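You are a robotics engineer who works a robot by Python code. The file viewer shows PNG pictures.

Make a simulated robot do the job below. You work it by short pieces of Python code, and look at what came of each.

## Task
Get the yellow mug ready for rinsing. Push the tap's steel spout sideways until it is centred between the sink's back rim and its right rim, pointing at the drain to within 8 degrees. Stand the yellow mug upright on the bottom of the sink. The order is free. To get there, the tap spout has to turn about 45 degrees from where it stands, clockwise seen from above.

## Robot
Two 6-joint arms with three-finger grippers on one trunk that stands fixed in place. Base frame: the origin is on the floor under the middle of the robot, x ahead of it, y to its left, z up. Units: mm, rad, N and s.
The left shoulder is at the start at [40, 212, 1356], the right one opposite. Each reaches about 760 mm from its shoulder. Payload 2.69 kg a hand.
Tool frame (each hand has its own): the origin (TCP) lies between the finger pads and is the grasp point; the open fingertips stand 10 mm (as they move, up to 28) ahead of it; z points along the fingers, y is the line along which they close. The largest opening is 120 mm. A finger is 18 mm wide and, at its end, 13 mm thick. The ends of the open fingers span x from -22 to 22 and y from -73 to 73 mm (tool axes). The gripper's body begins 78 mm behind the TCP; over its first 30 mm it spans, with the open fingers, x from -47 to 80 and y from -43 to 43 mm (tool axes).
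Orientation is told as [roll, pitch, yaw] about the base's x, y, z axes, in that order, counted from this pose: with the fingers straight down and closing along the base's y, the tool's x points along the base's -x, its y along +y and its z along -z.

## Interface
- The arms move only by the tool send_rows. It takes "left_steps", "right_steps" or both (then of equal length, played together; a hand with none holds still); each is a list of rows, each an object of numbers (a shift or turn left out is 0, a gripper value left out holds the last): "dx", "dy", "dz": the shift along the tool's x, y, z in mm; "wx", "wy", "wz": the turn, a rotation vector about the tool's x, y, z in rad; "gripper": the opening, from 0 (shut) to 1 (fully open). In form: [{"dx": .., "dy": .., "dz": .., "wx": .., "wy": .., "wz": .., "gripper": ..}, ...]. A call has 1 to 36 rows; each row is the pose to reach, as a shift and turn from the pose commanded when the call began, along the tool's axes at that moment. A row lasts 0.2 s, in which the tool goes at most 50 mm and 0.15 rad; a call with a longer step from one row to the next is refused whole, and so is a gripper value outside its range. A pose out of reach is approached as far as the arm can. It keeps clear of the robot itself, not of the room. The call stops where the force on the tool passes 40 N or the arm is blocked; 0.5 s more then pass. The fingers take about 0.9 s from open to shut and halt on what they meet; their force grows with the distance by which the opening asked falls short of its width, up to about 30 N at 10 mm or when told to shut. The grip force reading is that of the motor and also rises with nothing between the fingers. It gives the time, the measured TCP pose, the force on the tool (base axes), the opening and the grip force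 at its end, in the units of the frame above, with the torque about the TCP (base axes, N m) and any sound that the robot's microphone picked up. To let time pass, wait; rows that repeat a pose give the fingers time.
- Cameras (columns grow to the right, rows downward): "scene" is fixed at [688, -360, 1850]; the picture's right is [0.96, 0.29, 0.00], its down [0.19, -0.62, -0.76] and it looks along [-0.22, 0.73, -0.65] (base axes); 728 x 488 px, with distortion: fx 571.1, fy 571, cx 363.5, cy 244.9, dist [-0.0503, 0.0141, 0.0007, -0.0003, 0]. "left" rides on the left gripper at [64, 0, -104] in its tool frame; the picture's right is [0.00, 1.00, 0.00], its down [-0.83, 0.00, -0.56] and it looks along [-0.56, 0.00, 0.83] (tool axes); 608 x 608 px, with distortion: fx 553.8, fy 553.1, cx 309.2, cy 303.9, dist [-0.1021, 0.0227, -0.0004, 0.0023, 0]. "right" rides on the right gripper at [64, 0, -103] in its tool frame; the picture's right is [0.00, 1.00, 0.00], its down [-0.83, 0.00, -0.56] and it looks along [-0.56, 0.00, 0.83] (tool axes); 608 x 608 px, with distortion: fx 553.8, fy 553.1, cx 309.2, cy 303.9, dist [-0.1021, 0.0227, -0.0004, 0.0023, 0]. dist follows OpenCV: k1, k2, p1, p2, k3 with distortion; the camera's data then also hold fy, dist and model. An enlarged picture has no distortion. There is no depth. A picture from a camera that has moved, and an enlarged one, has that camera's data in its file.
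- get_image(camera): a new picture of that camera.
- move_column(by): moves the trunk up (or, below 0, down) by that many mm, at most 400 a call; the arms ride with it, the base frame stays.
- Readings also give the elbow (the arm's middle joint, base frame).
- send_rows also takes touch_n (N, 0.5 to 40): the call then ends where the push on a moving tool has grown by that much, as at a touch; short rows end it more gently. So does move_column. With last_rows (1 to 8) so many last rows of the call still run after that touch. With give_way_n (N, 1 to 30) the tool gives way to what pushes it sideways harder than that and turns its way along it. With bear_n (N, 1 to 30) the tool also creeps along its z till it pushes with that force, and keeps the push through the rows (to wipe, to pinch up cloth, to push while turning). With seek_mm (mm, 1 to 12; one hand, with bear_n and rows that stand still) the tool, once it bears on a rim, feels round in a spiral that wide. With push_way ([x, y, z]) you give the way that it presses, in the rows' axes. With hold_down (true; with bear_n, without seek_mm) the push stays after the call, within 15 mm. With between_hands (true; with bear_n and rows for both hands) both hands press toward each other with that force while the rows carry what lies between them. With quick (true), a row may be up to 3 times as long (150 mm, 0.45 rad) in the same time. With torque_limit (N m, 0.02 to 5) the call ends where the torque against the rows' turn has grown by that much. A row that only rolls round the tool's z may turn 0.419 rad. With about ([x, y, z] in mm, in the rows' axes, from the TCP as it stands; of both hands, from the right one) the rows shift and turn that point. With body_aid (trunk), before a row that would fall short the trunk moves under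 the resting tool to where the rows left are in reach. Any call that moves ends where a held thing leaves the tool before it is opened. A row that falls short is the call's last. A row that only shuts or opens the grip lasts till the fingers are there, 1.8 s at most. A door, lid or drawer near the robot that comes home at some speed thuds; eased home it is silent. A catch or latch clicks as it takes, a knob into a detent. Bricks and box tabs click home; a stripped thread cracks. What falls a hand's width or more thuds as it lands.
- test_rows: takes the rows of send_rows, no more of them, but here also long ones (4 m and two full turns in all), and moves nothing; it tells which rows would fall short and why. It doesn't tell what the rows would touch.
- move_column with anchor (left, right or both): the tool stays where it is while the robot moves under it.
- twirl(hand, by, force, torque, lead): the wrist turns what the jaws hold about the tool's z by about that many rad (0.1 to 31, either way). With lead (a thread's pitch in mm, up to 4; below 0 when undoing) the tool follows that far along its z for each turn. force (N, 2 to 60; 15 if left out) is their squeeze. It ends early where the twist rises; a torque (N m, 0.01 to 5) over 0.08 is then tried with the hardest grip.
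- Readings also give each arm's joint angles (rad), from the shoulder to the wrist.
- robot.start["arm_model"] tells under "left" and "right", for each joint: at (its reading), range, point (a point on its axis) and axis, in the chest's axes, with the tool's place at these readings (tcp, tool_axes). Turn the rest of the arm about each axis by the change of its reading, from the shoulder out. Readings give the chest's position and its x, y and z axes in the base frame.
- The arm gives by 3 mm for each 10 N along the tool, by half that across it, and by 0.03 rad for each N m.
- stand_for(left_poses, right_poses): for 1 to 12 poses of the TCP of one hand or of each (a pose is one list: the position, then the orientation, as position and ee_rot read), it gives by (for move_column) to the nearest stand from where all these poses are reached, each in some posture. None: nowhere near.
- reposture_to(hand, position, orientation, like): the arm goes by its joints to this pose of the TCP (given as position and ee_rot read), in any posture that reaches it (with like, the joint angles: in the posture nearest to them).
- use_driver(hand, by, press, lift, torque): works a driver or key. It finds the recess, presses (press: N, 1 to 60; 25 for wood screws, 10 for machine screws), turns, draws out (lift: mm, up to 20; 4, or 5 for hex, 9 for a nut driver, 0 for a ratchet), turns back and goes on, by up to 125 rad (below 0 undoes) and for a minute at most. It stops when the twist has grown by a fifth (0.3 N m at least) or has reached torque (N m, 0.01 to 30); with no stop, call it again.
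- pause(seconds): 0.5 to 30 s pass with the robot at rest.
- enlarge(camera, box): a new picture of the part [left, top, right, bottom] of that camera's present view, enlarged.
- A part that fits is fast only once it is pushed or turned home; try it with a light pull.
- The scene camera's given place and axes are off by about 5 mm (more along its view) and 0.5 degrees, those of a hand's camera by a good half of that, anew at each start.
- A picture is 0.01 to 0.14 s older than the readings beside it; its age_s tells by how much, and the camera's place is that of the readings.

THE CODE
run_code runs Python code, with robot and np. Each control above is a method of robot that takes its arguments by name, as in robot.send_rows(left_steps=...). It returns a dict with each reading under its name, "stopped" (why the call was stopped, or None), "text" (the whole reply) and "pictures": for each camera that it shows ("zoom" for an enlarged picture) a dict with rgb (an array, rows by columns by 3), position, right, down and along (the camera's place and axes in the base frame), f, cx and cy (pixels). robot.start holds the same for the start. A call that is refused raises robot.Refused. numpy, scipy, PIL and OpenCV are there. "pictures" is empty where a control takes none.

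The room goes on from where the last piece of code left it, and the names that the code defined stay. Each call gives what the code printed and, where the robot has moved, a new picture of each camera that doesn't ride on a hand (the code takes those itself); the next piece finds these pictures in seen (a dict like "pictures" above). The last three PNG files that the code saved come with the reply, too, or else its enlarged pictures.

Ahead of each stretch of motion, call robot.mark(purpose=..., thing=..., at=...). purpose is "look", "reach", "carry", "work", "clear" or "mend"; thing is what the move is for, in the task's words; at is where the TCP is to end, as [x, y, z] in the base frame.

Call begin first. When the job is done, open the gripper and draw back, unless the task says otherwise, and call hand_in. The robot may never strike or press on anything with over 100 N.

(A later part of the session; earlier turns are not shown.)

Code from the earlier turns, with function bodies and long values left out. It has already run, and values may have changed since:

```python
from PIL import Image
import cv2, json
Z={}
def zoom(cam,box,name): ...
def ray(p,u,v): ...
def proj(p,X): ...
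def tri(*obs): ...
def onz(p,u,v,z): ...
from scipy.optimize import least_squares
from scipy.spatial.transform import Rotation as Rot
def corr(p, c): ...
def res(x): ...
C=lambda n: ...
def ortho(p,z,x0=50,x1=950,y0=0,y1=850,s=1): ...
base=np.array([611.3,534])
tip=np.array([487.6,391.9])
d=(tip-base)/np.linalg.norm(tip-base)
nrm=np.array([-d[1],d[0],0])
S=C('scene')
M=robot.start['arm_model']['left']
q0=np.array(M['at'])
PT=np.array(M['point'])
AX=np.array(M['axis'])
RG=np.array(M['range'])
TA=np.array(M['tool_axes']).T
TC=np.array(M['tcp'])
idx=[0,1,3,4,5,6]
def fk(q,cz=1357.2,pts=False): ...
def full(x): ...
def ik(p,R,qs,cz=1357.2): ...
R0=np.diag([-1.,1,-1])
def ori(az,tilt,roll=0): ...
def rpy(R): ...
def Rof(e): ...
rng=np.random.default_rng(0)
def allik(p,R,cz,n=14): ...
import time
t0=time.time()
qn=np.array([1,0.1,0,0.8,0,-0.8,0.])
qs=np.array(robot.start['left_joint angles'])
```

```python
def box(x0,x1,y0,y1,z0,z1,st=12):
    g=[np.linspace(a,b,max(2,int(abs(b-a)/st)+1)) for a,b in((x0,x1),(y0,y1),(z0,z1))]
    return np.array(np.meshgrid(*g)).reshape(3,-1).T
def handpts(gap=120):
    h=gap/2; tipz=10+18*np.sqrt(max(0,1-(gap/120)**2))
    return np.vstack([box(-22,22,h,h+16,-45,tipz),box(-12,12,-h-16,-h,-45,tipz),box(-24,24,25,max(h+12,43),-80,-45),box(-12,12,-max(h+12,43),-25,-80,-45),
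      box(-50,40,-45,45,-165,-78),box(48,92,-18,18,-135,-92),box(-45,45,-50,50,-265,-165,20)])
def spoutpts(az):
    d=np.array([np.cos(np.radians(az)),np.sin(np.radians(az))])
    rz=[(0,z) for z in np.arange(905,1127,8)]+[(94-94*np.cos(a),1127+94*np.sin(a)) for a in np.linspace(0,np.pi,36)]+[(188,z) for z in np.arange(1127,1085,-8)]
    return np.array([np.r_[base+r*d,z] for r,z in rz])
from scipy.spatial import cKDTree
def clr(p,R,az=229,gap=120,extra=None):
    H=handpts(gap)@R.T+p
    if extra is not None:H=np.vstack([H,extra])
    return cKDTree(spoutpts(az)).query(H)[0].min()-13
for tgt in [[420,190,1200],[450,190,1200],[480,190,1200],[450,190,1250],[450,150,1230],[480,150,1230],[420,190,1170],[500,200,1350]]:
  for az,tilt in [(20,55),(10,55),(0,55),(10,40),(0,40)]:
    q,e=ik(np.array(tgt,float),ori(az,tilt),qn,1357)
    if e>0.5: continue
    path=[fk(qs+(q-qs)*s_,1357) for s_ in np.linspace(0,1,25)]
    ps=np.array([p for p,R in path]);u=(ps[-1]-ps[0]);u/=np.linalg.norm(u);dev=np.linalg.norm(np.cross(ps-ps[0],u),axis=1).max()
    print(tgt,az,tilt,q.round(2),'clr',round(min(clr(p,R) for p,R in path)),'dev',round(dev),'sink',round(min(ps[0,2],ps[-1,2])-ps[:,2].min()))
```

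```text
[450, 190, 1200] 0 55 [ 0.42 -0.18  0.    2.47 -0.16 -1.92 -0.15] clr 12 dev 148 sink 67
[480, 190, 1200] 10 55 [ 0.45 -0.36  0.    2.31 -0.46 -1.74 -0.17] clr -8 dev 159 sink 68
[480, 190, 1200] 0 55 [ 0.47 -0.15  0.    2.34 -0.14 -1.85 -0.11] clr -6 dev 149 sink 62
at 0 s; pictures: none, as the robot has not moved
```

```python
HP={}
def clr(p,R,az=229,gap=120,extra=None):
    if gap not in HP:HP[gap]=handpts(gap)
    if ('t',az) not in HP:HP['t',az]=cKDTree(spoutpts(az))
    H=HP[gap]@R.T+p
    if extra is not None:H=np.vstack([H,extra])
    return HP['t',az].query(H)[0].min()-13
out=[]
for x in [430,480,530,580]:
 for y in [150,220,280]:
  for z in [1150,1250,1330,1380]:
   for az,tilt in [(15,55),(15,70),(15,85),(0,70)]:
    q,e=ik(np.array([x,y,z],float),ori(az,tilt),qn,1357)
    if e>0.5: continue
    path=[fk(qs+(q-qs)*s_,1357) for s_ in np.linspace(0,1,15)]
    ps=np.array([p for p,R in path]);u=(ps[-1]-ps[0]);u/=np.linalg.norm(u);dev=np.linalg.norm(np.cross(ps-ps[0],u),axis=1).max()
    out.append((round(min(clr(p,R) for p,R in path)),[x,y,z],az,tilt,q.round(2),'dev',round(dev),'sink',round(min(ps[0,2],ps[-1,2])-ps[:,2].min())))
out.sort(key=lambda o:-o[0])
for o in out[:50]:print(*o)
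```

```text
92 [480, 280, 1380] 0 70 [ 0.93  0.49  0.    2.35  0.51 -1.97  0.36] dev 108 sink 76
64 [480, 280, 1330] 0 70 [ 0.71  0.53  0.    2.41  0.47 -1.8   0.4 ] dev 113 sink 97
63 [530, 280, 1380] 0 70 [ 0.96  0.37  0.    2.14  0.37 -1.84  0.21] dev 118 sink 75
57 [530, 280, 1380] 15 70 [ 0.98  0.08  0.    2.15 -0.18 -1.91  0.05] dev 146 sink 86
53 [480, 280, 1330] 15 70 [ 0.77  0.11  0.    2.42 -0.16 -1.98  0.08] dev 138 sink 110
52 [480, 280, 1380] 15 85 [ 0.74  0.09  0.    2.47 -0.19 -1.74  0.05] dev 147 sink 109
44 [480, 220, 1380] 15 70 [ 0.96 -0.31  0.    2.34 -0.6  -1.98 -0.26] dev 170 sink 107
44 [580, 280, 1380] 0 70 [ 1.    0.29  0.    1.92  0.29 -1.69  0.1 ] dev 128 sink 69
43 [580, 280, 1380] 15 55 [ 1.21  0.07  0.    1.7  -0.15 -1.96  0.07] dev 164 sink 68
41 [480, 220, 1330] 0 70 [ 0.77  0.07  0.    2.45  0.06 -1.99  0.06] dev 142 sink 121
41 [530, 220, 1380] 0 70 [ 0.98  0.05  0.    2.18  0.05 -1.93  0.03] dev 145 sink 95
40 [580, 280, 1380] 15 70 [ 1.02  0.06  0.    1.92 -0.19 -1.72  0.07] dev 154 sink 80
36 [430, 220, 1150] 0 70 [-0.07  0.07  0.    2.5   0.02 -1.21  0.06] dev 126 sink 62
35 [530, 280, 1330] 0 70 [ 0.77  0.4   0.    2.2   0.36 -1.7   0.23] dev 118 sink 94
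32 [530, 280, 1380] 15 85 [ 0.77  0.07  0.    2.26 -0.21 -1.56  0.07] dev 149 sink 102
28 [530, 220, 1380] 15 70 [ 0.97 -0.24  0.    2.13 -0.5  -1.84 -0.11] dev 174 sink 104
26 [530, 280, 1330] 15 70 [ 0.8   0.08  0.    2.2  -0.17 -1.79  0.09] dev 142 sink 107
25 [480, 280, 1330] 15 85 [ 0.52  0.1   0.    2.49 -0.21 -1.55  0.11] dev 147 sink 132
24 [580, 220, 1380] 15 55 [ 1.21 -0.13  0.    1.69 -0.37 -1.94  0.05] dev 188 sink 84
23 [430, 280, 1150] 15 55 [ 0.19  0.18  0.    2.48 -0.08 -1.74  0.26] dev 114 sink 32
23 [580, 220, 1380] 0 70 [ 1.01  0.04  0.    1.95  0.04 -1.74  0.01] dev 152 sink 88
22 [480, 280, 1250] 0 70 [ 0.37  0.54  0.    2.42  0.35 -1.49  0.4 ] dev 115 sink 65
22 [580, 280, 1380] 15 85 [ 0.82  0.05  0.    2.03 -0.22 -1.38  0.1 ] dev 152 sink 91
21 [430, 280, 1150] 0 70 [-0.14  0.58  0.    2.46  0.13 -1.07  0.5 ] dev 106 sink 41
20 [430, 220, 1150] 15 70 [-0.08 -0.37  0.    2.46 -0.37 -1.09 -0.11] dev 131 sink 71
18 [530, 220, 1330] 0 70 [ 0.79  0.05  0.    2.23  0.05 -1.8   0.03] dev 145 sink 116
18 [580, 280, 1330] 15 55 [ 1.05  0.08  0.    1.78 -0.14 -1.89  0.1 ] dev 156 sink 87
16 [480, 220, 1330] 15 70 [ 0.75 -0.34  0.    2.4  -0.57 -1.82 -0.24] dev 166 sink 131
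16 [580, 280, 1330] 0 70 [ 0.84  0.31  0.    1.97  0.28 -1.57  0.12] dev 124 sink 87
15 [430, 280, 1150] 15 70 [-0.05  0.12  0.    2.48 -0.22 -1.25  0.28] dev 111 sink 53
14 [480, 220, 1380] 15 85 [ 0.71 -0.39  0.    2.45 -0.53 -1.56 -0.29] dev 176 sink 132
13 [480, 220, 1250] 0 70 [ 0.42  0.07  0.    2.46  0.05 -1.66  0.05] dev 141 sink 89
12 [480, 150, 1150] 0 70 [ 0.05 -0.4   0.    2.29 -0.17 -1.1  -0.29] dev 151 sink 69
12 [580, 220, 1380] 15 70 [ 1.02 -0.19  0.    1.9  -0.43 -1.68 -0.  ] dev 180 sink 96
10 [480, 280, 1250] 15 70 [ 0.43  0.11  0.    2.43 -0.17 -1.67  0.16] dev 133 sink 78
8 [530, 150, 1380] 0 70 [ 0.96 -0.34  0.    2.15 -0.34 -1.86 -0.19] dev 180 sink 118
8 [580, 280, 1330] 15 70 [ 0.86  0.07  0.    1.97 -0.18 -1.62  0.11] dev 148 sink 98
7 [430, 220, 1150] 15 55 [ 0.18 -0.32  0.    2.47 -0.43 -1.62 -0.11] dev 136 sink 51
7 [430, 220, 1150] 15 85 [-0.25 -0.34  0.    2.34 -0.37 -0.57  0.  ] dev 132 sink 77
5 [480, 220, 1150] 0 70 [ 0.08  0.06  0.    2.32  0.02 -1.18  0.04] dev 126 sink 47
5 [530, 280, 1330] 15 85 [ 0.58  0.07  0.    2.27 -0.22 -1.39  0.12] dev 145 sink 122
2 [530, 220, 1380] 15 85 [ 0.75 -0.3   0.    2.24 -0.48 -1.45 -0.13] dev 174 sink 122
2 [580, 220, 1330] 0 70 [ 0.85  0.04  0.    2.    0.04 -1.63  0.02] dev 149 sink 107
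1 [430, 280, 1150] 15 85 [-0.23  0.08  0.    2.36 -0.42 -0.72  0.43] dev 116 sink 60
1 [580, 150, 1380] 0 70 [ 1.01 -0.26  0.    1.92 -0.26 -1.7  -0.09] dev 183 sink 109
0 [530, 220, 1330] 15 70 [ 0.79 -0.26  0.    2.19 -0.48 -1.71 -0.1 ] dev 168 sink 125
0 [580, 220, 1380] 15 85 [ 0.82 -0.23  0.    2.01 -0.45 -1.32 -0.01] dev 178 sink 109
0 [580, 280, 1330] 15 85 [ 0.67  0.06  0.    2.04 -0.24 -1.25  0.14] dev 147 sink 109
-1 [480, 220, 1250] 15 55 [ 0.66 -0.26  0.    2.31 -0.5  -1.95 -0.13] dev 158 sink 76
-2 [480, 220, 1330] 15 85 [ 0.49 -0.4   0.    2.47 -0.47 -1.37 -0.25] dev 173 sink 156
at 0 s; pictures: none, as the robot has not moved
```

```python
out=[]
for x in [330,360,390,420]:
 for y in [280,320,360,400]:
  for z in [1100,1130,1160,1190]:
   for az,tilt in [(10,30),(10,45),(20,55),(25,40),(0,55)]:
    q,e=ik(np.array([x,y,z],float),ori(az,tilt),[0.2,0.5,0,2.3,0.3,-1.6,0.3],1357)
    if e>0.5 or q[1]>1.2 or q[3]>2.46 or q[5]<-1.95: continue
    path=[fk(qs+(q-qs)*s_,1357) for s_ in np.linspace(0,1,15)]
    ps=np.array([p for p,R in path]);u=(ps[-1]-ps[0]);u/=np.linalg.norm(u);dev=np.linalg.norm(np.cross(ps-ps[0],u),axis=1).max()
    out.append((round(min(clr(p,R) for p,R in path)),[x,y,z],az,tilt,q.round(2),'dev',round(dev),'sink',round(min(ps[0,2],ps[-1,2])-ps[:,2].min())))
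out.sort(key=lambda o:-o[0])
for o in out[:60]:print(*o)
```

```text
106 [360, 360, 1100] 10 30 [-0.04  1.15  0.    2.37  0.83 -1.51  0.88] dev 56 sink 0
102 [360, 320, 1100] 10 30 [ 0.12  0.77  0.    2.45  0.65 -1.88  0.72] dev 77 sink 0
87 [390, 360, 1100] 20 55 [-0.19  0.74  0.    2.45  0.08 -1.4   0.85] dev 77 sink 11
85 [390, 360, 1100] 25 40 [ 0.09  0.69  0.    2.38  0.32 -1.8   0.78] dev 77 sink 1
85 [390, 360, 1130] 25 40 [ 0.19  0.73  0.    2.42  0.41 -1.91  0.81] dev 80 sink 2
79 [390, 360, 1100] 10 45 [-0.17  1.07  0.    2.39  0.48 -1.29  0.91] dev 68 sink 1
79 [390, 360, 1160] 10 30 [ 0.35  0.97  0.    2.29  0.92 -1.86  0.73] dev 65 sink 0
77 [390, 360, 1100] 10 30 [ 0.14  0.91  0.    2.26  0.76 -1.69  0.67] dev 63 sink 0
77 [390, 360, 1130] 10 30 [ 0.23  0.96  0.    2.28  0.84 -1.77  0.71] dev 64 sink 0
74 [390, 400, 1100] 10 30 [ 0.01  1.19  0.    2.17  0.91 -1.4   0.73] dev 44 sink 0
72 [390, 320, 1100] 10 30 [ 0.23  0.64  0.    2.33  0.57 -1.94  0.57] dev 83 sink 0
72 [390, 320, 1100] 10 45 [-0.03  0.71  0.    2.46  0.36 -1.59  0.65] dev 84 sink 7
69 [390, 400, 1190] 25 40 [ 0.27  1.14  0.    2.37  0.8  -1.77  1.03] dev 62 sink 2
66 [420, 360, 1160] 20 55 [ 0.11  0.75  0.    2.45  0.24 -1.64  0.76] dev 86 sink 17
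63 [390, 320, 1100] 0 55 [-0.33  1.    0.    2.44  0.28 -1.04  0.84] dev 86 sink 10
63 [420, 360, 1130] 20 55 [ 0.02  0.69  0.    2.4   0.16 -1.52  0.74] dev 82 sink 12
63 [420, 360, 1130] 25 40 [ 0.29  0.61  0.    2.3   0.31 -1.92  0.66] dev 85 sink 1
63 [420, 400, 1190] 10 30 [ 0.5   1.    0.    2.08  0.97 -1.86  0.57] dev 59 sink 0
62 [420, 360, 1100] 20 55 [-0.06  0.63  0.    2.34  0.09 -1.41  0.71] dev 78 sink 7
62 [420, 360, 1100] 25 40 [ 0.2   0.58  0.    2.26  0.25 -1.81  0.65] dev 82 sink 0
61 [390, 400, 1160] 25 40 [ 0.15  1.12  0.    2.36  0.71 -1.68  1.04] dev 60 sink 1
60 [390, 400, 1100] 20 55 [-0.34  1.11  0.    2.37  0.14 -1.19  1.2 ] dev 68 sink 3
59 [420, 360, 1190] 10 45 [ 0.28  1.02  0.    2.37  0.75 -1.64  0.78] dev 73 sink 8
58 [390, 400, 1100] 25 40 [-0.02  0.99  0.    2.31  0.5  -1.56  0.97] dev 59 sink 0
58 [390, 400, 1130] 25 40 [ 0.06  1.07  0.    2.34  0.61 -1.62  1.02] dev 59 sink 0
54 [420, 400, 1160] 10 30 [ 0.38  1.    0.    2.08  0.93 -1.75  0.57] dev 56 sink 0
53 [420, 320, 1100] 25 40 [ 0.24  0.32  0.    2.31  0.02 -1.91  0.48] dev 101 sink 2
53 [420, 360, 1160] 10 45 [ 0.17  1.    0.    2.35  0.66 -1.55  0.77] dev 71 sink 4
51 [420, 360, 1100] 10 45 [ 0.    0.87  0.    2.28  0.49 -1.4   0.69] dev 68 sink 0
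51 [420, 360, 1130] 10 45 [ 0.07  0.94  0.    2.33  0.57 -1.48  0.73] dev 70 sink 2
51 [420, 400, 1100] 10 30 [ 0.21  0.95  0.    2.05  0.81 -1.59  0.54] dev 54 sink 0
51 [420, 400, 1130] 10 30 [ 0.29  0.99  0.    2.07  0.87 -1.66  0.56] dev 55 sink 0
50 [420, 360, 1100] 10 30 [ 0.27  0.76  0.    2.14  0.66 -1.78  0.52] dev 71 sink 0
50 [420, 360, 1130] 10 30 [ 0.36  0.78  0.    2.16  0.72 -1.87  0.55] dev 73 sink 0
50 [420, 400, 1100] 10 45 [-0.13  1.15  0.    2.19  0.6  -1.13  0.83] dev 53 sink 0
49 [420, 320, 1160] 10 45 [ 0.29  0.66  0.    2.42  0.48 -1.84  0.59] dev 92 sink 13
49 [420, 400, 1190] 25 40 [ 0.42  0.9   0.    2.25  0.64 -1.91  0.81] dev 71 sink 3
44 [420, 320, 1100] 10 45 [ 0.09  0.59  0.    2.35  0.33 -1.61  0.53] dev 86 sink 4
44 [420, 320, 1130] 10 45 [ 0.18  0.63  0.    2.39  0.4  -1.73  0.56] dev 89 sink 8
43 [420, 400, 1160] 20 55 [-0.04  1.12  0.    2.37  0.38 -1.37  1.05] dev 69 sink 7
42 [420, 320, 1130] 20 55 [ 0.08  0.38  0.    2.45 -0.03 -1.65  0.48] dev 97 sink 21
42 [420, 360, 1100] 0 55 [-0.3   1.15  0.    2.26  0.38 -0.86  0.88] dev 72 sink 0
41 [420, 320, 1100] 20 55 [-0.01  0.34  0.    2.39 -0.07 -1.5   0.49] dev 92 sink 14
40 [420, 320, 1160] 0 55 [-0.02  1.02  0.    2.45  0.52 -1.26  0.76] dev 85 sink 15
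40 [420, 400, 1100] 20 55 [-0.15  0.91  0.    2.27  0.2  -1.24  0.93] dev 64 sink 2
40 [420, 400, 1130] 20 55 [-0.1   1.02  0.    2.33  0.28 -1.31  0.99] dev 66 sink 4
40 [420, 400, 1160] 25 40 [ 0.31  0.89  0.    2.25  0.58 -1.81  0.81] dev 68 sink 0
39 [420, 280, 1130] 10 45 [ 0.24  0.32  0.    2.44  0.16 -1.89  0.34] dev 108 sink 16
38 [420, 280, 1100] 10 45 [ 0.14  0.3   0.    2.39  0.12 -1.75  0.33] dev 104 sink 10
36 [420, 280, 1100] 25 40 [ 0.26  0.06  0.    2.32 -0.24 -1.93  0.28] dev 119 sink 8
36 [420, 400, 1100] 25 40 [ 0.13  0.82  0.    2.19  0.44 -1.63  0.78] dev 64 sink 0
36 [420, 400, 1130] 25 40 [ 0.21  0.86  0.    2.23  0.51 -1.72  0.8 ] dev 66 sink 0
35 [420, 280, 1100] 0 55 [-0.07  0.53  0.    2.41  0.27 -1.32  0.4 ] dev 95 sink 15
35 [420, 320, 1130] 0 55 [-0.1   0.93  0.    2.4   0.44 -1.19  0.69] dev 83 sink 11
34 [420, 320, 1100] 0 55 [-0.16  0.84  0.    2.35  0.37 -1.12  0.62] dev 80 sink 7
26 [420, 280, 1100] 20 55 [ 0.02  0.05  0.    2.41 -0.25 -1.51  0.26] dev 107 sink 23
at 0 s; pictures: none, as the robot has not moved
```

```python
from scipy.interpolate import PchipInterpolator, CubicSpline
def mkpath(W,n,ease=0.25):
    W=np.array(W,float) # x y z az tilt
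    d=np.sqrt((np.diff(W[:,:3],axis=0)**2).sum(1)+(np.diff(W[:,3:5],axis=0)**2).sum(1)*16)
    s=np.r_[0,np.cumsum(d)];f=CubicSpline(s,W,bc_type='natural') if len(W)>2 else PchipInterpolator(s,W)
    t=(np.arange(n)+.5)/n;v=np.minimum(1,np.minimum(t,1-t)/ease+0.15);u=np.cumsum(v)/v.sum()*s[-1]
    return f(u)
def check(path,q,cz,az=229,gap=120,mug=False):
    for w in path:
        R=ori(w[3],w[4]);q,e=ik(w[:3],R,q,cz);pts=fk(q,cz,True)[2]
        ex=None
        if mug: ex=np.array([[w[0]+41*np.cos(a),w[1]+41*np.sin(a),w[2]+h] for a in np.linspace(0,6.28,24) for h in(-62,-15,30)])
        print(w.round(),q.round(2),round(e,1),'clr',round(clr(w[:3],R,az,gap,ex)),'elb',pts[3].round(),'wr',pts[5].round())
    return q
W1=[[390,350,1150,10,35],[435,285,1150,8,49],[500,235,1158,12,55],[600,228,1175,22,55]]
q1,e=ik(np.array(W1[0][:3],float),ori(*W1[0][3:]),[0.2,0.5,0,2.3,0.3,-1.6,0.3],1357);print(q1,e)
path=[fk(qs+(q1-qs)*s_,1357) for s_ in np.linspace(0,1,15)];print(min(clr(p,R) for p,R in path),min(p[2] for p,R in path))
q=check(mkpath(W1,12),q1,1357)
q=check(mkpath([[600,228,1040,22,55],[715,275,962,22,55]],6),q,1222)
```

```text
[ 0.235  0.978  0.     2.375  0.813 -1.757  0.777] 1.9294897982564425e-13
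75.90039807777285 1149.0597626217761
[ 394.  344. 1150.   10.   37.] [ 0.24  0.93  0.    2.39  0.76 -1.78  0.75] 0.0 clr 71 elb [ 109.  446. 1193.] wr [ 264.  322. 1327.]
[ 402.  331. 1149.    9.   40.] [ 0.25  0.82  0.    2.41  0.65 -1.81  0.69] 0.0 clr 62 elb [ 115.  426. 1170.] wr [ 263.  309. 1319.]
[ 414.  311. 1149.    8.   44.] [ 0.25  0.65  0.    2.44  0.48 -1.83  0.57] 0.0 clr 52 elb [ 125.  388. 1137.] wr [ 263.  290. 1308.]
[ 429.  292. 1150.    8.   48.] [ 0.26  0.46  0.    2.43  0.29 -1.83  0.42] 0.0 clr 43 elb [ 135.  341. 1110.] wr [ 267.  269. 1297.]
[ 448.  272. 1151.    8.   51.] [ 0.29  0.26  0.    2.4   0.1  -1.8   0.26] 0.0 clr 43 elb [ 146.  287. 1093.] wr [ 278.  247. 1290.]
[ 469.  253. 1154.   10.   53.] [ 0.32  0.08  0.    2.33 -0.07 -1.73  0.13] 0.0 clr 53 elb [ 158.  235. 1088.] wr [ 295.  223. 1285.]
[ 493.  238. 1157.   11.   55.] [ 0.37 -0.06  0.    2.24 -0.21 -1.65  0.07] 0.0 clr 66 elb [ 170.  196. 1094.] wr [ 317.  202. 1284.]
[ 519.  229. 1161.   14.   55.] [ 0.43 -0.13  0.    2.12 -0.31 -1.58  0.07] 0.0 clr 78 elb [ 186.  173. 1104.] wr [ 342.  186. 1286.]
[ 546.  226. 1165.   16.   56.] [ 0.5  -0.17  0.    1.99 -0.39 -1.52  0.11] 0.0 clr 87 elb [ 204.  163. 1117.] wr [ 371.  175. 1290.]
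[ 573.  226. 1170.   19.   55.] [ 0.59 -0.18  0.    1.84 -0.44 -1.48  0.17] 0.0 clr 97 elb [ 224.  160. 1133.] wr [ 402.  167. 1295.]
[ 591.  227. 1173.   21.   55.] [ 0.66 -0.18  0.    1.73 -0.47 -1.45  0.23] 0.0 clr 104 elb [ 238.  161. 1145.] wr [ 422.  162. 1299.]
[ 600.  228. 1175.   22.   55.] [ 0.69 -0.17  0.    1.67 -0.49 -1.43  0.25] 0.0 clr 108 elb [ 245.  161. 1151.] wr [ 433.  160. 1301.]
[ 611.  233. 1032.   22.   55.] [ 0.7  -0.15  0.    1.6  -0.47 -1.39  0.28] 0.0 clr 109 elb [ 248.  168. 1019.] wr [ 444.  165. 1159.]
[ 634.  242. 1017.   22.   55.] [ 0.74 -0.11  0.    1.45 -0.44 -1.29  0.33] 0.0 clr 112 elb [ 257.  180. 1026.] wr [ 467.  174. 1143.]
[ 658.  252. 1001.   22.   55.] [ 0.79 -0.07  0.    1.28 -0.42 -1.18  0.39] 0.0 clr 121 elb [ 268.  191. 1036.] wr [ 490.  184. 1127.]
[681. 261. 985.  22.  55.] [ 0.86 -0.04  0.    1.07 -0.41 -1.05  0.44] 0.0 clr 131 elb [ 280.  199. 1052.] wr [ 513.  193. 1112.]
[704. 270. 970.  22.  55.] [ 0.96 -0.02  0.    0.8  -0.43 -0.89  0.51] 0.0 clr 131 elb [ 297.  206. 1078.] wr [ 536.  203. 1096.]
[715. 275. 962.  22.  55.] [ 1.04 -0.01  0.    0.6  -0.47 -0.78  0.57] 0.0 clr 131 elb [ 307.  209. 1099.] wr [ 548.  207. 1088.]
at 0 s; pictures: none, as the robot has not moved
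```

```python
def show(r):
    for k in ['stopped','time','left_position','left_ee_rot','left_wrist_force','left_wrist_torque','left_finger_gap','left_finger_force','left_joint angles','left_elbow','right_position','chest position']: print(k,r.get(k))
def rows_of(path,p0,R0_,grip=None):
    rows=[]
    for i,w in enumerate(path):
        d=R0_.T@(w[:3]-p0);rv=Rot.from_matrix(R0_.T@ori(w[3],w[4])).as_rotvec()
        row=dict(zip(['dx','dy','dz','wx','wy','wz'],map(float,np.r_[d,rv])))
        if grip is not None and grip[i] is not None: row['gripper']=float(grip[i])
        rows.append(row)
    return rows
def snap(name,cam='left'):
    p=robot.get_image(camera=cam)['pictures'][cam];Z[name]=p;Image.fromarray(p['rgb']).save(name+'.png');return p
robot.mark(purpose='reach',thing='yellow mug',at=[715,275,962])
r=robot.reposture_to(hand='left',position=[390,350,1150],orientation=[float(a) for a in rpy(ori(10,35))],like=[float(a) for a in q1])
print(r['text'])
cp,cR=np.array([390,350,1150.]),ori(10,35)
print(rpy(cR))
snap('l1')
W1=[[390,350,1150,10,35],[433,280,1150,5,48],[500,235,1158,8,55],[605,231,1172,20,55]]
print(robot.test_rows(left_steps=rows_of(mkpath(W1,12),cp,cR))['text'])
```

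```text
time: 2.3
left_position: [390.9, 351.5, 1149.8]
left_ee_rot: [-0.001, -0.607, 0.171]
left_wrist_force: [-0.5, 0.4, 0.5]
left_wrist_torque: [-0.03, -0.02, 0.01]
left_finger_gap: 119.9
left_finger_force: 0.0
left_joint angles: [0.241, 0.979, 0.0, 2.374, 0.82, -1.761, 0.775]
left_elbow: [108.4, 454.2, 1204.5]
right_position: [552.3, -211.2, 1135.5]
right_ee_rot: [-0.001, 0.0, 0.0]
right_wrist_force: [0.2, 0.2, -0.3]
right_wrist_torque: [0.0, 0.02, 0.0]
right_finger_gap: 120.0
right_finger_force: 0.0
right_joint angles: [1.218, 0.0, 0.0, 0.789, 0.0, -2.007, 0.002]
right_elbow: [324.5, -212.7, 1281.2]
trunk travel left (down, up): [-483.0, 15.0]
chest position: [-0.1, 0.5, 1357.3]
chest axes: [[1.0, 0.0, -0.0002], [0.0, 1.0, -0.0003], [0.0002, 0.0003, 1.0]]
[ 0.    -0.611  0.175]
every row is in reach
at 2 s; pictures: scene, l1.png
```

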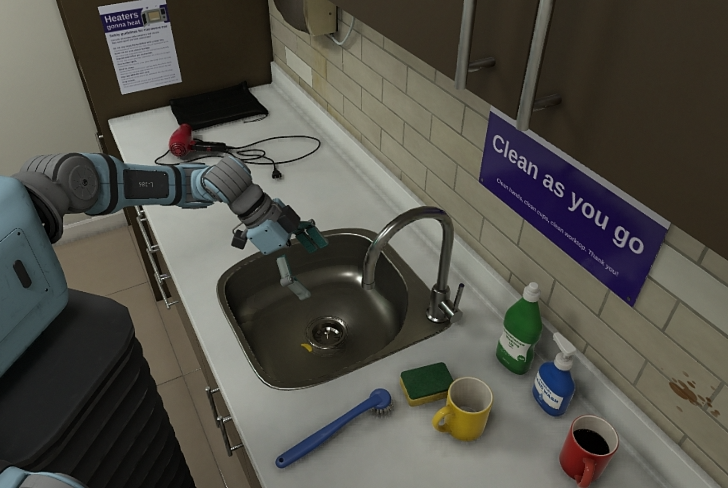

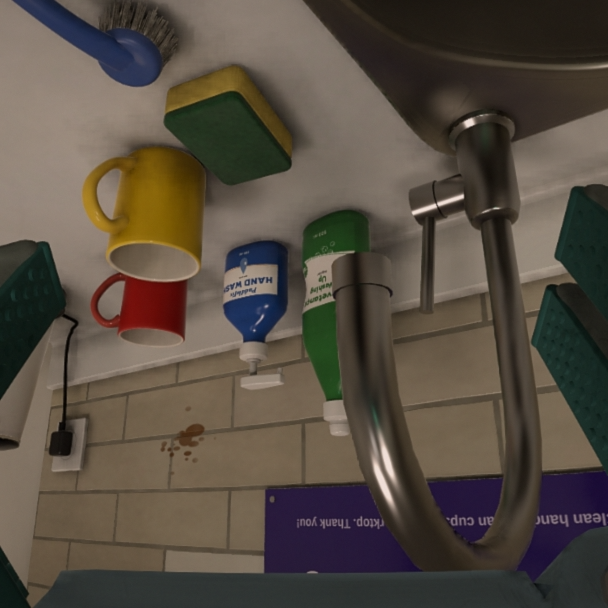

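```python
def overlay(n,az=229,mugc=(713,274),zb=900,extra=None,sc=2):
    p=C(n);im=cv2.resize(p['rgb'],None,fx=sc,fy=sc,interpolation=cv2.INTER_CUBIC)
    a=np.linspace(0,2*np.pi,40)
    pts=[spoutpts(az)]+[np.c_[mugc[0]+40*np.cos(a),mugc[1]+40*np.sin(a),np.full(40,z)] for z in (zb+2,zb+92)]
    if extra is not None: pts.append(extra)
    X=np.vstack(pts);X=X[((X-p['position'])@p['along'])/np.linalg.norm(X-p['position'],axis=1)>0.7]
    for u,v in proj(p,X): cv2.circle(im,(int(round((u+.5)*sc-.5)),int(round((v+.5)*sc-.5))),2,(255,0,255),-1)
    Image.fromarray(im).save(n+'_o.png')
overlay('l1')
print(tri((C('l1'),153,260),(C('l_mug'),311,422),(C('s_mug'),452,220)))
print(tri((C('l1'),427,311),(C('l_tap'),327,321),(C('s_tap'),557,270)))
q=check(mkpath(W1,12),q1,1357)
```

```text
(array([712.4, 272.8, 994.2]), [1.5, 1.6, 0.3])
(array([ 656.8,  489.1, 1048.4]), [1.3, 1.3, 0.0])
[ 393.  343. 1150.    9.   36.] [ 0.24  0.93  0.    2.39  0.77 -1.78  0.75] 0.0 clr 71 elb [ 109.  446. 1193.] wr [ 264.  322. 1327.]
[ 400.  329. 1149.    8.   39.] [ 0.25  0.82  0.    2.42  0.67 -1.81  0.68] 0.0 clr 62 elb [ 116.  427. 1171.] wr [ 263.  309. 1320.]
[ 412.  307. 1149.    6.   43.] [ 0.26  0.66  0.    2.44  0.52 -1.83  0.56] 0.0 clr 51 elb [ 125.  391. 1140.] wr [ 263.  291. 1310.]
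[ 428.  286. 1150.    5.   47.] [ 0.27  0.48  0.    2.43  0.35 -1.83  0.41] 0.0 clr 44 elb [ 135.  347. 1114.] wr [ 267.  272. 1300.]
[ 447.  266. 1151.    5.   50.] [ 0.29  0.3   0.    2.4   0.18 -1.8   0.26] 0.0 clr 46 elb [ 147.  297. 1096.] wr [ 278.  252. 1292.]
[ 471.  249. 1154.    6.   53.] [ 0.32  0.13  0.    2.33  0.03 -1.73  0.14] 0.0 clr 56 elb [ 158.  250. 1090.] wr [ 296.  231. 1287.]
[ 496.  236. 1158.    8.   55.] [ 0.37  0.    0.    2.23 -0.11 -1.65  0.07] 0.0 clr 68 elb [ 172.  213. 1094.] wr [ 318.  212. 1284.]
[ 523.  229. 1161.   10.   56.] [ 0.43 -0.08  0.    2.12 -0.21 -1.57  0.06] 0.0 clr 78 elb [ 187.  190. 1103.] wr [ 344.  197. 1285.]
[ 551.  227. 1165.   13.   56.] [ 0.51 -0.12  0.    1.98 -0.3  -1.51  0.09] 0.0 clr 87 elb [ 205.  177. 1116.] wr [ 373.  186. 1288.]
[ 578.  228. 1168.   17.   56.] [ 0.59 -0.14  0.    1.83 -0.37 -1.46  0.16] 0.0 clr 96 elb [ 225.  172. 1132.] wr [ 404.  177. 1293.]
[ 596.  230. 1171.   19.   55.] [ 0.66 -0.14  0.    1.72 -0.41 -1.43  0.21] 0.0 clr 103 elb [ 239.  171. 1144.] wr [ 425.  172. 1297.]
[ 605.  231. 1172.   20.   55.] [ 0.69 -0.14  0.    1.66 -0.43 -1.42  0.24] 0.0 clr 106 elb [ 246.  170. 1151.] wr [ 435.  169. 1298.]
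at 2 s; pictures: l1_o.png
```

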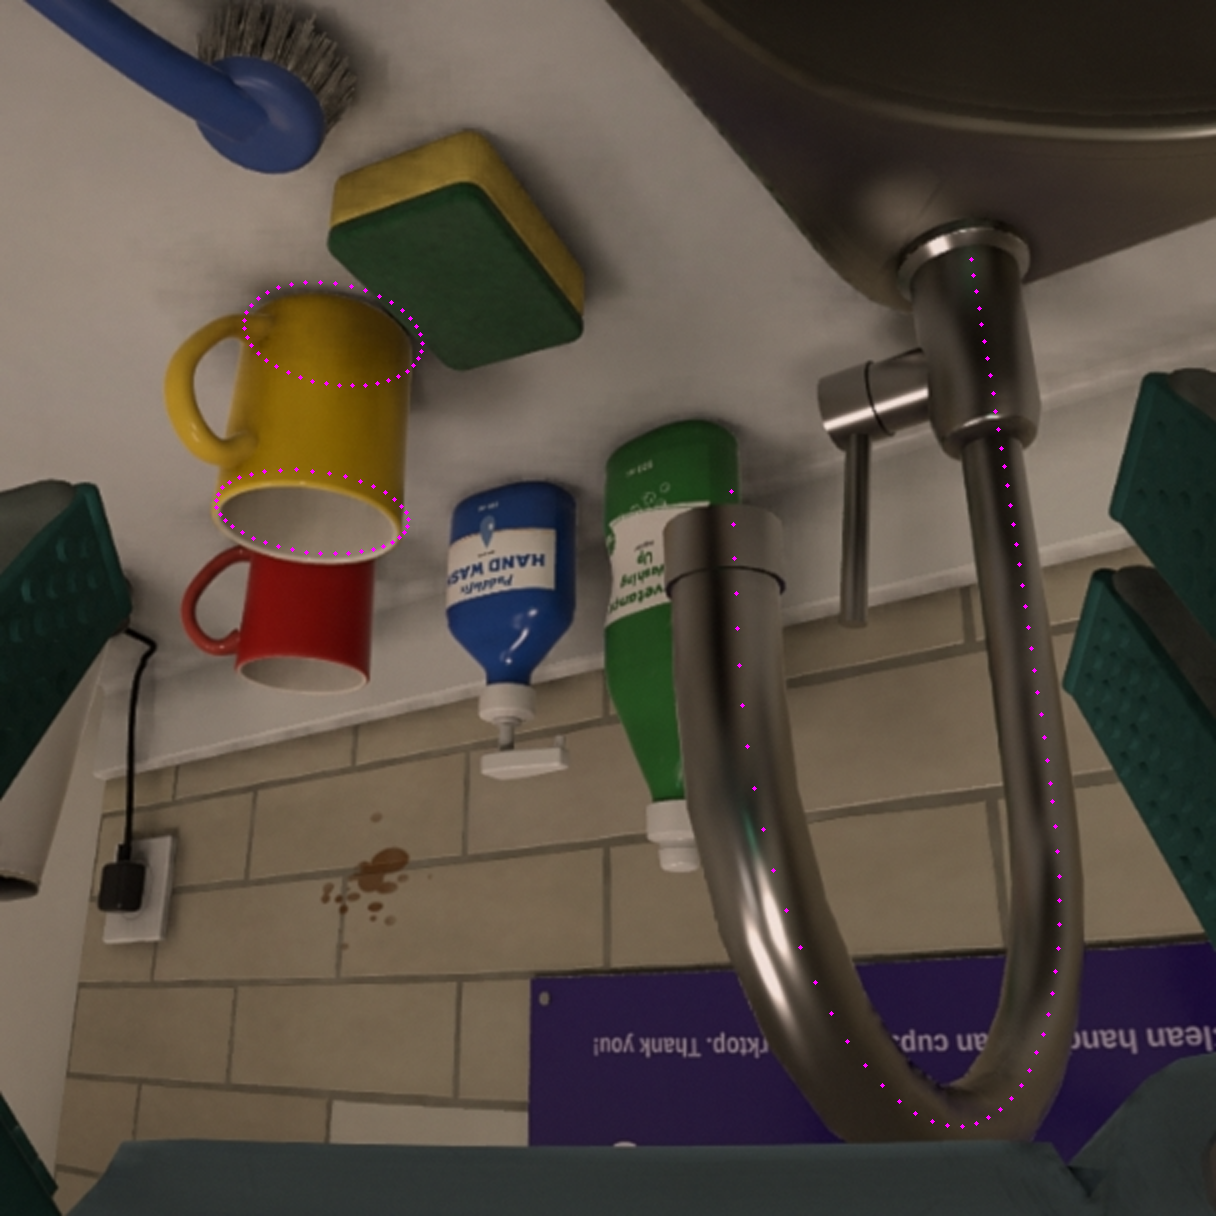

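```python
robot.mark(purpose='reach',thing='yellow mug',at=[715,274,964])
W1=[[390,350,1150,10,35],[433,280,1150,5,48],[500,235,1160,8,55],[610,235,1182,20,55]]
r=robot.send_rows(left_steps=rows_of(mkpath(W1,12),cp,cR));show(r)
if r['stopped'] is None and np.linalg.norm(np.array(r['left_position'])-W1[-1][:3])<6:
    snap('l2')
    r=robot.move_column(by=-140);show(r)
    snap('l3');overlay('l3',mugc=(712.5,273),zb=902)
```

```text
stopped None
time 5.1
left_position [611.2, 234.1, 1182.6]
left_ee_rot [0.008, -0.955, 0.344]
left_wrist_force [-0.7, 0.2, -0.1]
left_wrist_torque [-0.01, 0.01, 0.0]
left_finger_gap 119.9
left_finger_force 0.2
left_joint angles [0.728, -0.133, 0.0, 1.637, -0.417, -1.442, 0.234]
left_elbow [250.5, 173.4, 1157.7]
right_position [552.4, -211.5, 1135.3]
chest position [0.0, 0.2, 1357.3]
stopped None
time 7.3
left_position [610.4, 234.6, 1041.8]
left_ee_rot [0.005, -0.958, 0.345]
left_wrist_force [0.1, 0.1, 0.1]
left_wrist_torque [0.03, 0.0, -0.04]
left_finger_gap 119.9
left_finger_force 0.0
left_joint angles [0.733, -0.129, 0.0, 1.637, -0.415, -1.445, 0.232]
left_elbow [256.5, 172.9, 1017.1]
right_position [553.1, -211.8, 995.7]
chest position [0.4, -0.2, 1215.1]
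at 7 s; pictures: scene, l2.png, l3.png, l3_o.png
```

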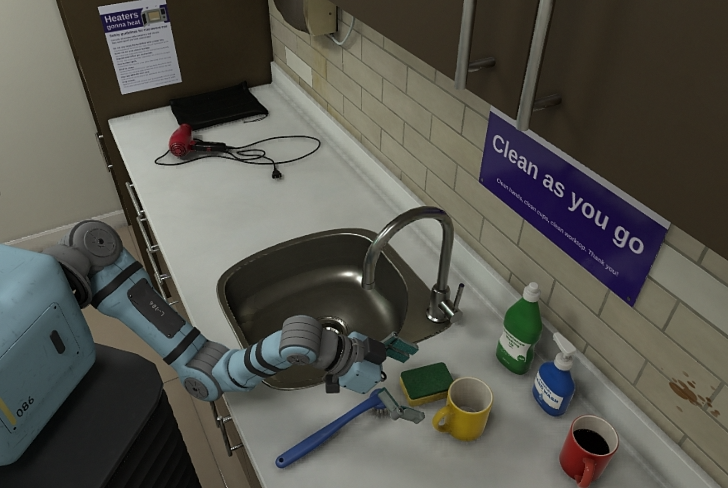

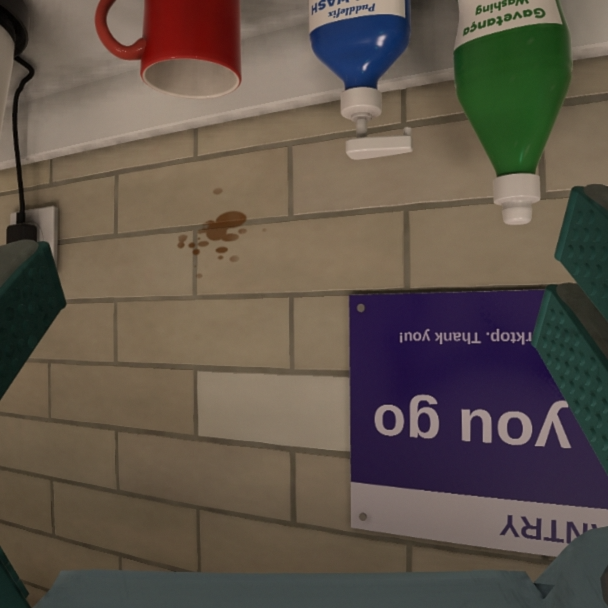

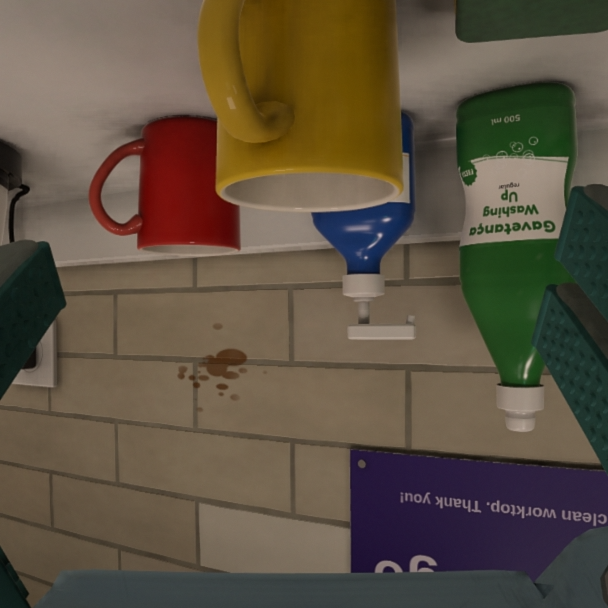

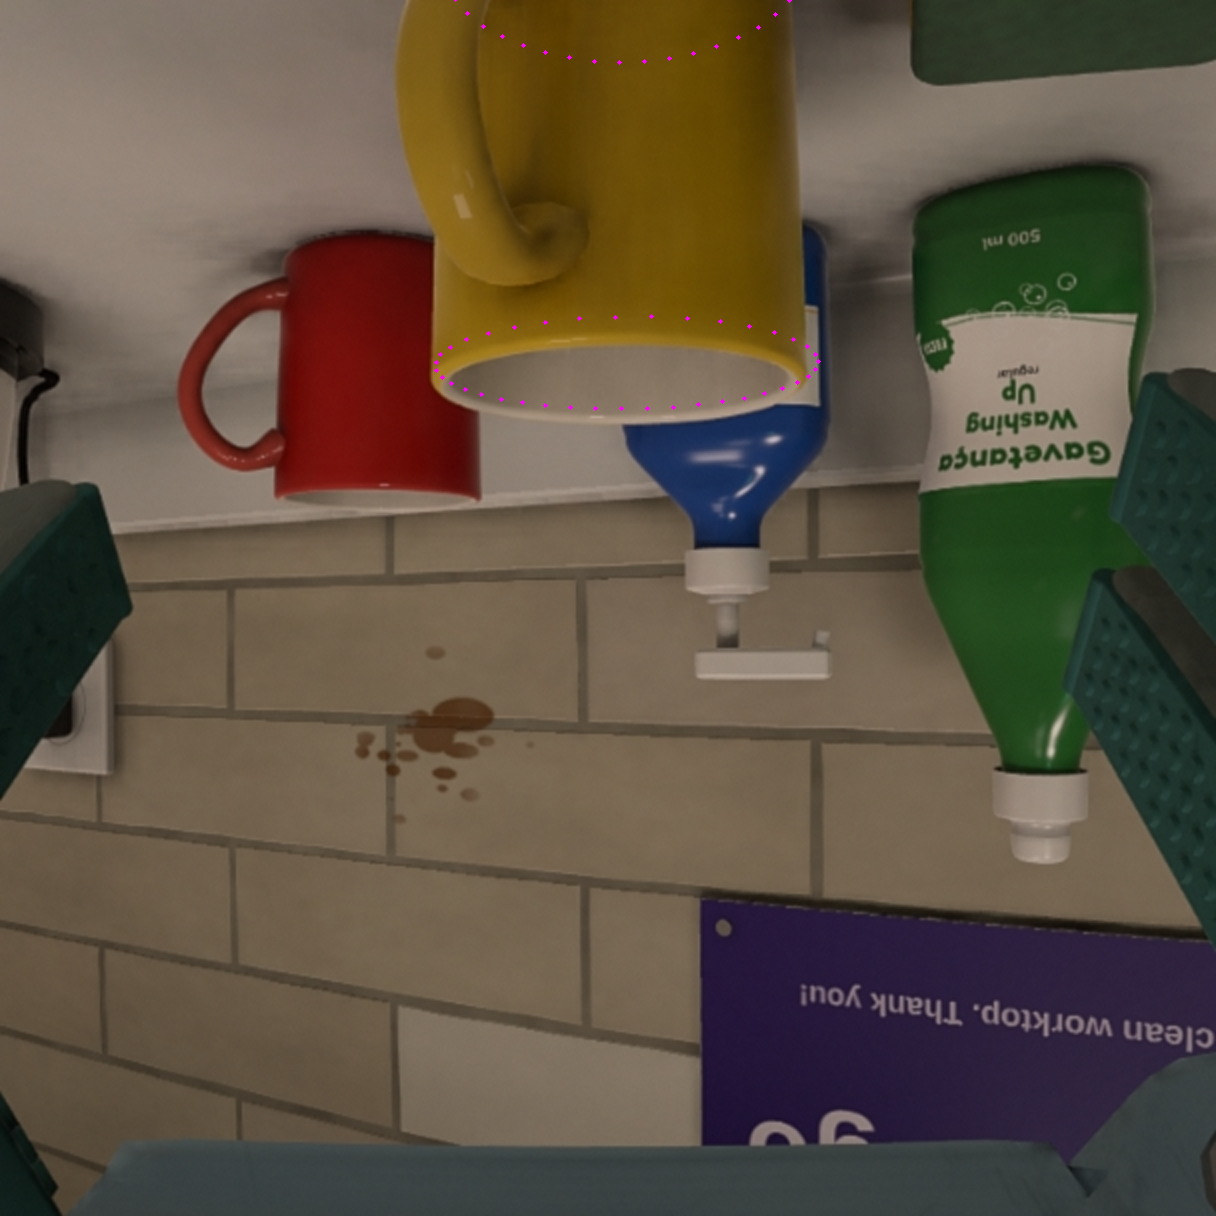

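```python
print(tri((C('l1'),153,260),(C('l_mug'),311,422),(C('l3'),309.5,189)))
cp,cR=np.array([610,235,1042.]),ori(20,55)
G=[715,272.7,967,20,55]
robot.mark(purpose='reach',thing='yellow mug',at=G[:3])
path=mkpath([[610,235,1042,20,55],G],8)
rows=rows_of(np.vstack([path,path[-1:]]),cp,cR,[None]*8+[0.0])
t=robot.test_rows(left_steps=rows)['text'];print(t)
if 'every row' in t:
    r=robot.send_rows(left_steps=rows);show(r)
    cp=np.array(G[:3],float)
    snap('l4');zoom('scene',[340,320,540,470],'s_g')
```

```text
(array([712.1, 272.5, 995. ]), [0.8, 2.2, 1.4])
every row is in reach
stopped None
time 10.6
left_position [715.9, 271.7, 966.1]
left_ee_rot [-0.004, -0.958, 0.352]
left_wrist_force [-1.9, 0.3, 1.3]
left_wrist_torque [-0.1, 0.03, -0.03]
left_finger_gap 76.3
left_finger_force 29.9
left_joint angles [1.035, -0.002, 0.0, 0.668, -0.396, -0.817, 0.489]
left_elbow [307.5, 208.5, 1087.2]
right_position [552.8, -211.2, 996.8]
chest position [0.7, 0.1, 1215.2]
s_g (485, 728, 3) {'position': array([ 688., -360., 1850.]), 'right': array([0.957, 0.289, 0.   ]), 'down': array([ 0.187, -0.62 , -0.762]), 'along': array([-0.221,  0.73 , -0.647]), 'f': 1816.6, 'cx': 117.4, 'cy': -239.1, 'age_s': 0.029}
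at 11 s; pictures: scene, l4.png, s_g.png
```

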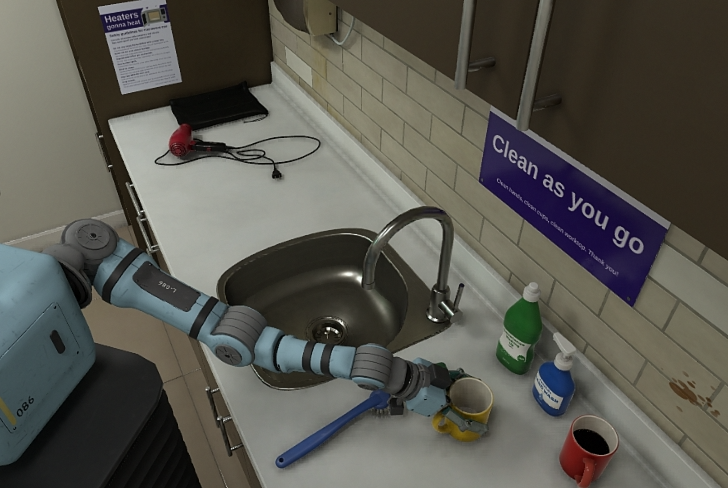

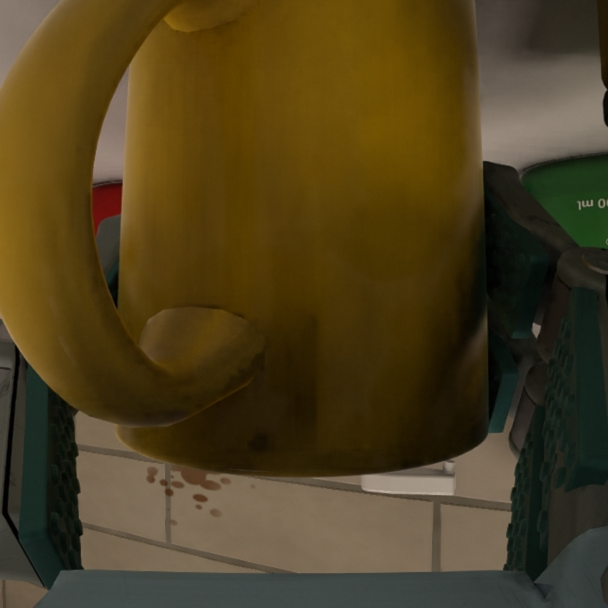

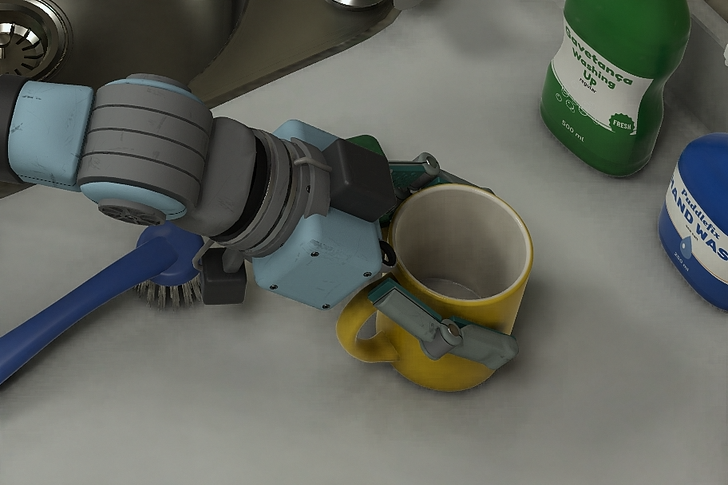

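```python
qg=np.array(r['left_joint angles'])
for cz in [1335]:
    z0=967+cz-1215
    W2=[[715,272.7,z0,20,55],[590,245,z0-15,12,55],[465,262,1050,8,55],[385,335,1025,16,55],[385,420,990,27,55],[420,485,930,32,55],[440,510,870,33,55]]
    print(cz);q=check(mkpath(W2,24),qg,cz,gap=78,mug=True)
    check(np.array([[440,510,830,33,55]]),q,cz)
# closer look at sink bottom
p=C('l_sink');im=ortho(p,770,250,600,330,730,3);
a=np.linspace(0,2*np.pi,60)
cv2.circle(im,(int((730-508)*3),int((600-438)*3)),int(36*3),(255,0,255),1)
Image.fromarray(im).save('ortho.png')
```

```text
1335
[ 708.  271. 1086.   20.   55.] [ 0.97 -0.    0.    0.79 -0.37 -0.87  0.45] 0.0 clr 126 elb [ 298.  211. 1193.] wr [ 538.  210. 1213.]
[ 696.  267. 1085.   19.   55.] [ 0.9  -0.01  0.    0.94 -0.34 -0.93  0.4 ] 0.0 clr 123 elb [ 287.  210. 1175.] wr [ 525.  209. 1211.]
[ 679.  262. 1083.   18.   55.] [ 0.82 -0.01  0.    1.1  -0.31 -1.    0.35] 0.0 clr 120 elb [ 272.  209. 1154.] wr [ 506.  208. 1209.]
[ 656.  257. 1081.   16.   55.] [ 0.72 -0.01  0.    1.28 -0.28 -1.07  0.3 ] 0.0 clr 118 elb [ 254.  208. 1133.] wr [ 483.  207. 1207.]
[ 628.  251. 1077.   14.   55.] [ 0.61 -0.02  0.    1.47 -0.24 -1.14  0.24] 0.0 clr 110 elb [ 231.  207. 1111.] wr [ 453.  206. 1204.]
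[ 597.  246. 1073.   12.   55.] [ 0.5  -0.02  0.    1.65 -0.2  -1.21  0.19] 0.0 clr 101 elb [ 206.  207. 1092.] wr [ 421.  207. 1199.]
[ 565.  244. 1068.   11.   55.] [ 0.4  -0.    0.    1.81 -0.16 -1.26  0.15] 0.0 clr 92 elb [ 179.  211. 1075.] wr [ 387.  211. 1195.]
[ 533.  245. 1063.    9.   55.] [ 0.29  0.02  0.    1.95 -0.12 -1.29  0.14] 0.0 clr 84 elb [ 150.  218. 1062.] wr [ 354.  217. 1189.]
[ 501.  250. 1057.    8.   55.] [ 0.18  0.07  0.    2.08 -0.07 -1.31  0.14] 0.0 clr 75 elb [ 120.  231. 1052.] wr [ 322.  225. 1183.]
[ 470.  260. 1051.    8.   55.] [ 0.07  0.13  0.    2.19 -0.03 -1.31  0.19] 0.0 clr 66 elb [  89.  251. 1047.] wr [ 291.  235. 1177.]
[ 441.  275. 1045.    9.   55.] [-0.04  0.22  0.    2.27 -0.   -1.3   0.28] 0.0 clr 60 elb [  57.  277. 1048.] wr [ 262.  247. 1171.]
[ 415.  295. 1038.   11.   55.] [-0.14  0.33  0.    2.33  0.   -1.26  0.4 ] 0.0 clr 65 elb [  28.  308. 1057.] wr [ 238.  260. 1164.]
[ 395.  318. 1031.   14.   55.] [-0.24  0.45  0.    2.35 -0.02 -1.21  0.56] 0.0 clr 70 elb [   4.  340. 1072.] wr [ 219.  275. 1157.]
[ 382.  343. 1022.   17.   55.] [-0.32  0.56  0.    2.34 -0.05 -1.16  0.72] 0.0 clr 71 elb [ -11.  368. 1091.] wr [ 209.  290. 1149.]
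[ 377.  371. 1013.   21.   55.] [-0.35  0.65  0.    2.29 -0.08 -1.12  0.87] 0.0 clr 72 elb [ -15.  388. 1106.] wr [ 208.  307. 1139.]
[ 379.  399. 1001.   25.   55.] [-0.36  0.7   0.    2.2  -0.09 -1.08  0.96] 0.0 clr 75 elb [ -13.  400. 1115.] wr [ 215.  324. 1127.]
[387. 425. 987.  28.  55.] [-0.33  0.72  0.    2.09 -0.1  -1.03  1.01] 0.0 clr 83 elb [  -5.  404. 1117.] wr [ 227.  342. 1113.]
[398. 450. 969.  30.  55.] [-0.28  0.71  0.    1.95 -0.1  -0.95  1.02] 0.0 clr 90 elb [   5.  402. 1113.] wr [ 241.  361. 1096.]
[411. 472. 948.  31.  55.] [-0.21  0.67  0.    1.8  -0.1  -0.86  0.99] 0.0 clr 89 elb [  18.  395. 1105.] wr [ 256.  378. 1075.]
[422. 487. 926.  32.  55.] [-0.15  0.63  0.    1.64 -0.11 -0.76  0.96] 0.0 clr 98 elb [  32.  385. 1097.] wr [ 269.  391. 1053.]
[429. 497. 906.  33.  55.] [-0.09  0.59  0.    1.5  -0.13 -0.67  0.94] 0.0 clr 108 elb [  45.  376. 1090.] wr [ 277.  400. 1032.]
[434. 503. 889.  33.  55.] [-0.05  0.56  0.    1.39 -0.16 -0.59  0.92] 0.0 clr 116 elb [  56.  368. 1086.] wr [ 283.  406. 1016.]
[438. 508. 877.  33.  55.] [-0.01  0.54  0.    1.3  -0.18 -0.54  0.92] 0.0 clr 122 elb [  64.  363. 1084.] wr [ 286.  410. 1003.]
[440. 510. 870.  33.  55.] [ 0.01  0.53  0.    1.25 -0.19 -0.5   0.92] 0.0 clr 120 elb [  70.  360. 1082.] wr [289. 412. 996.]
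[440 510 830  33  55] [ 0.09  0.46  0.    0.99 -0.37 -0.32  1.03] 0.0 clr 145 elb [  92.  343. 1077.] wr [289. 412. 956.]
at 11 s; pictures: ortho.png
```

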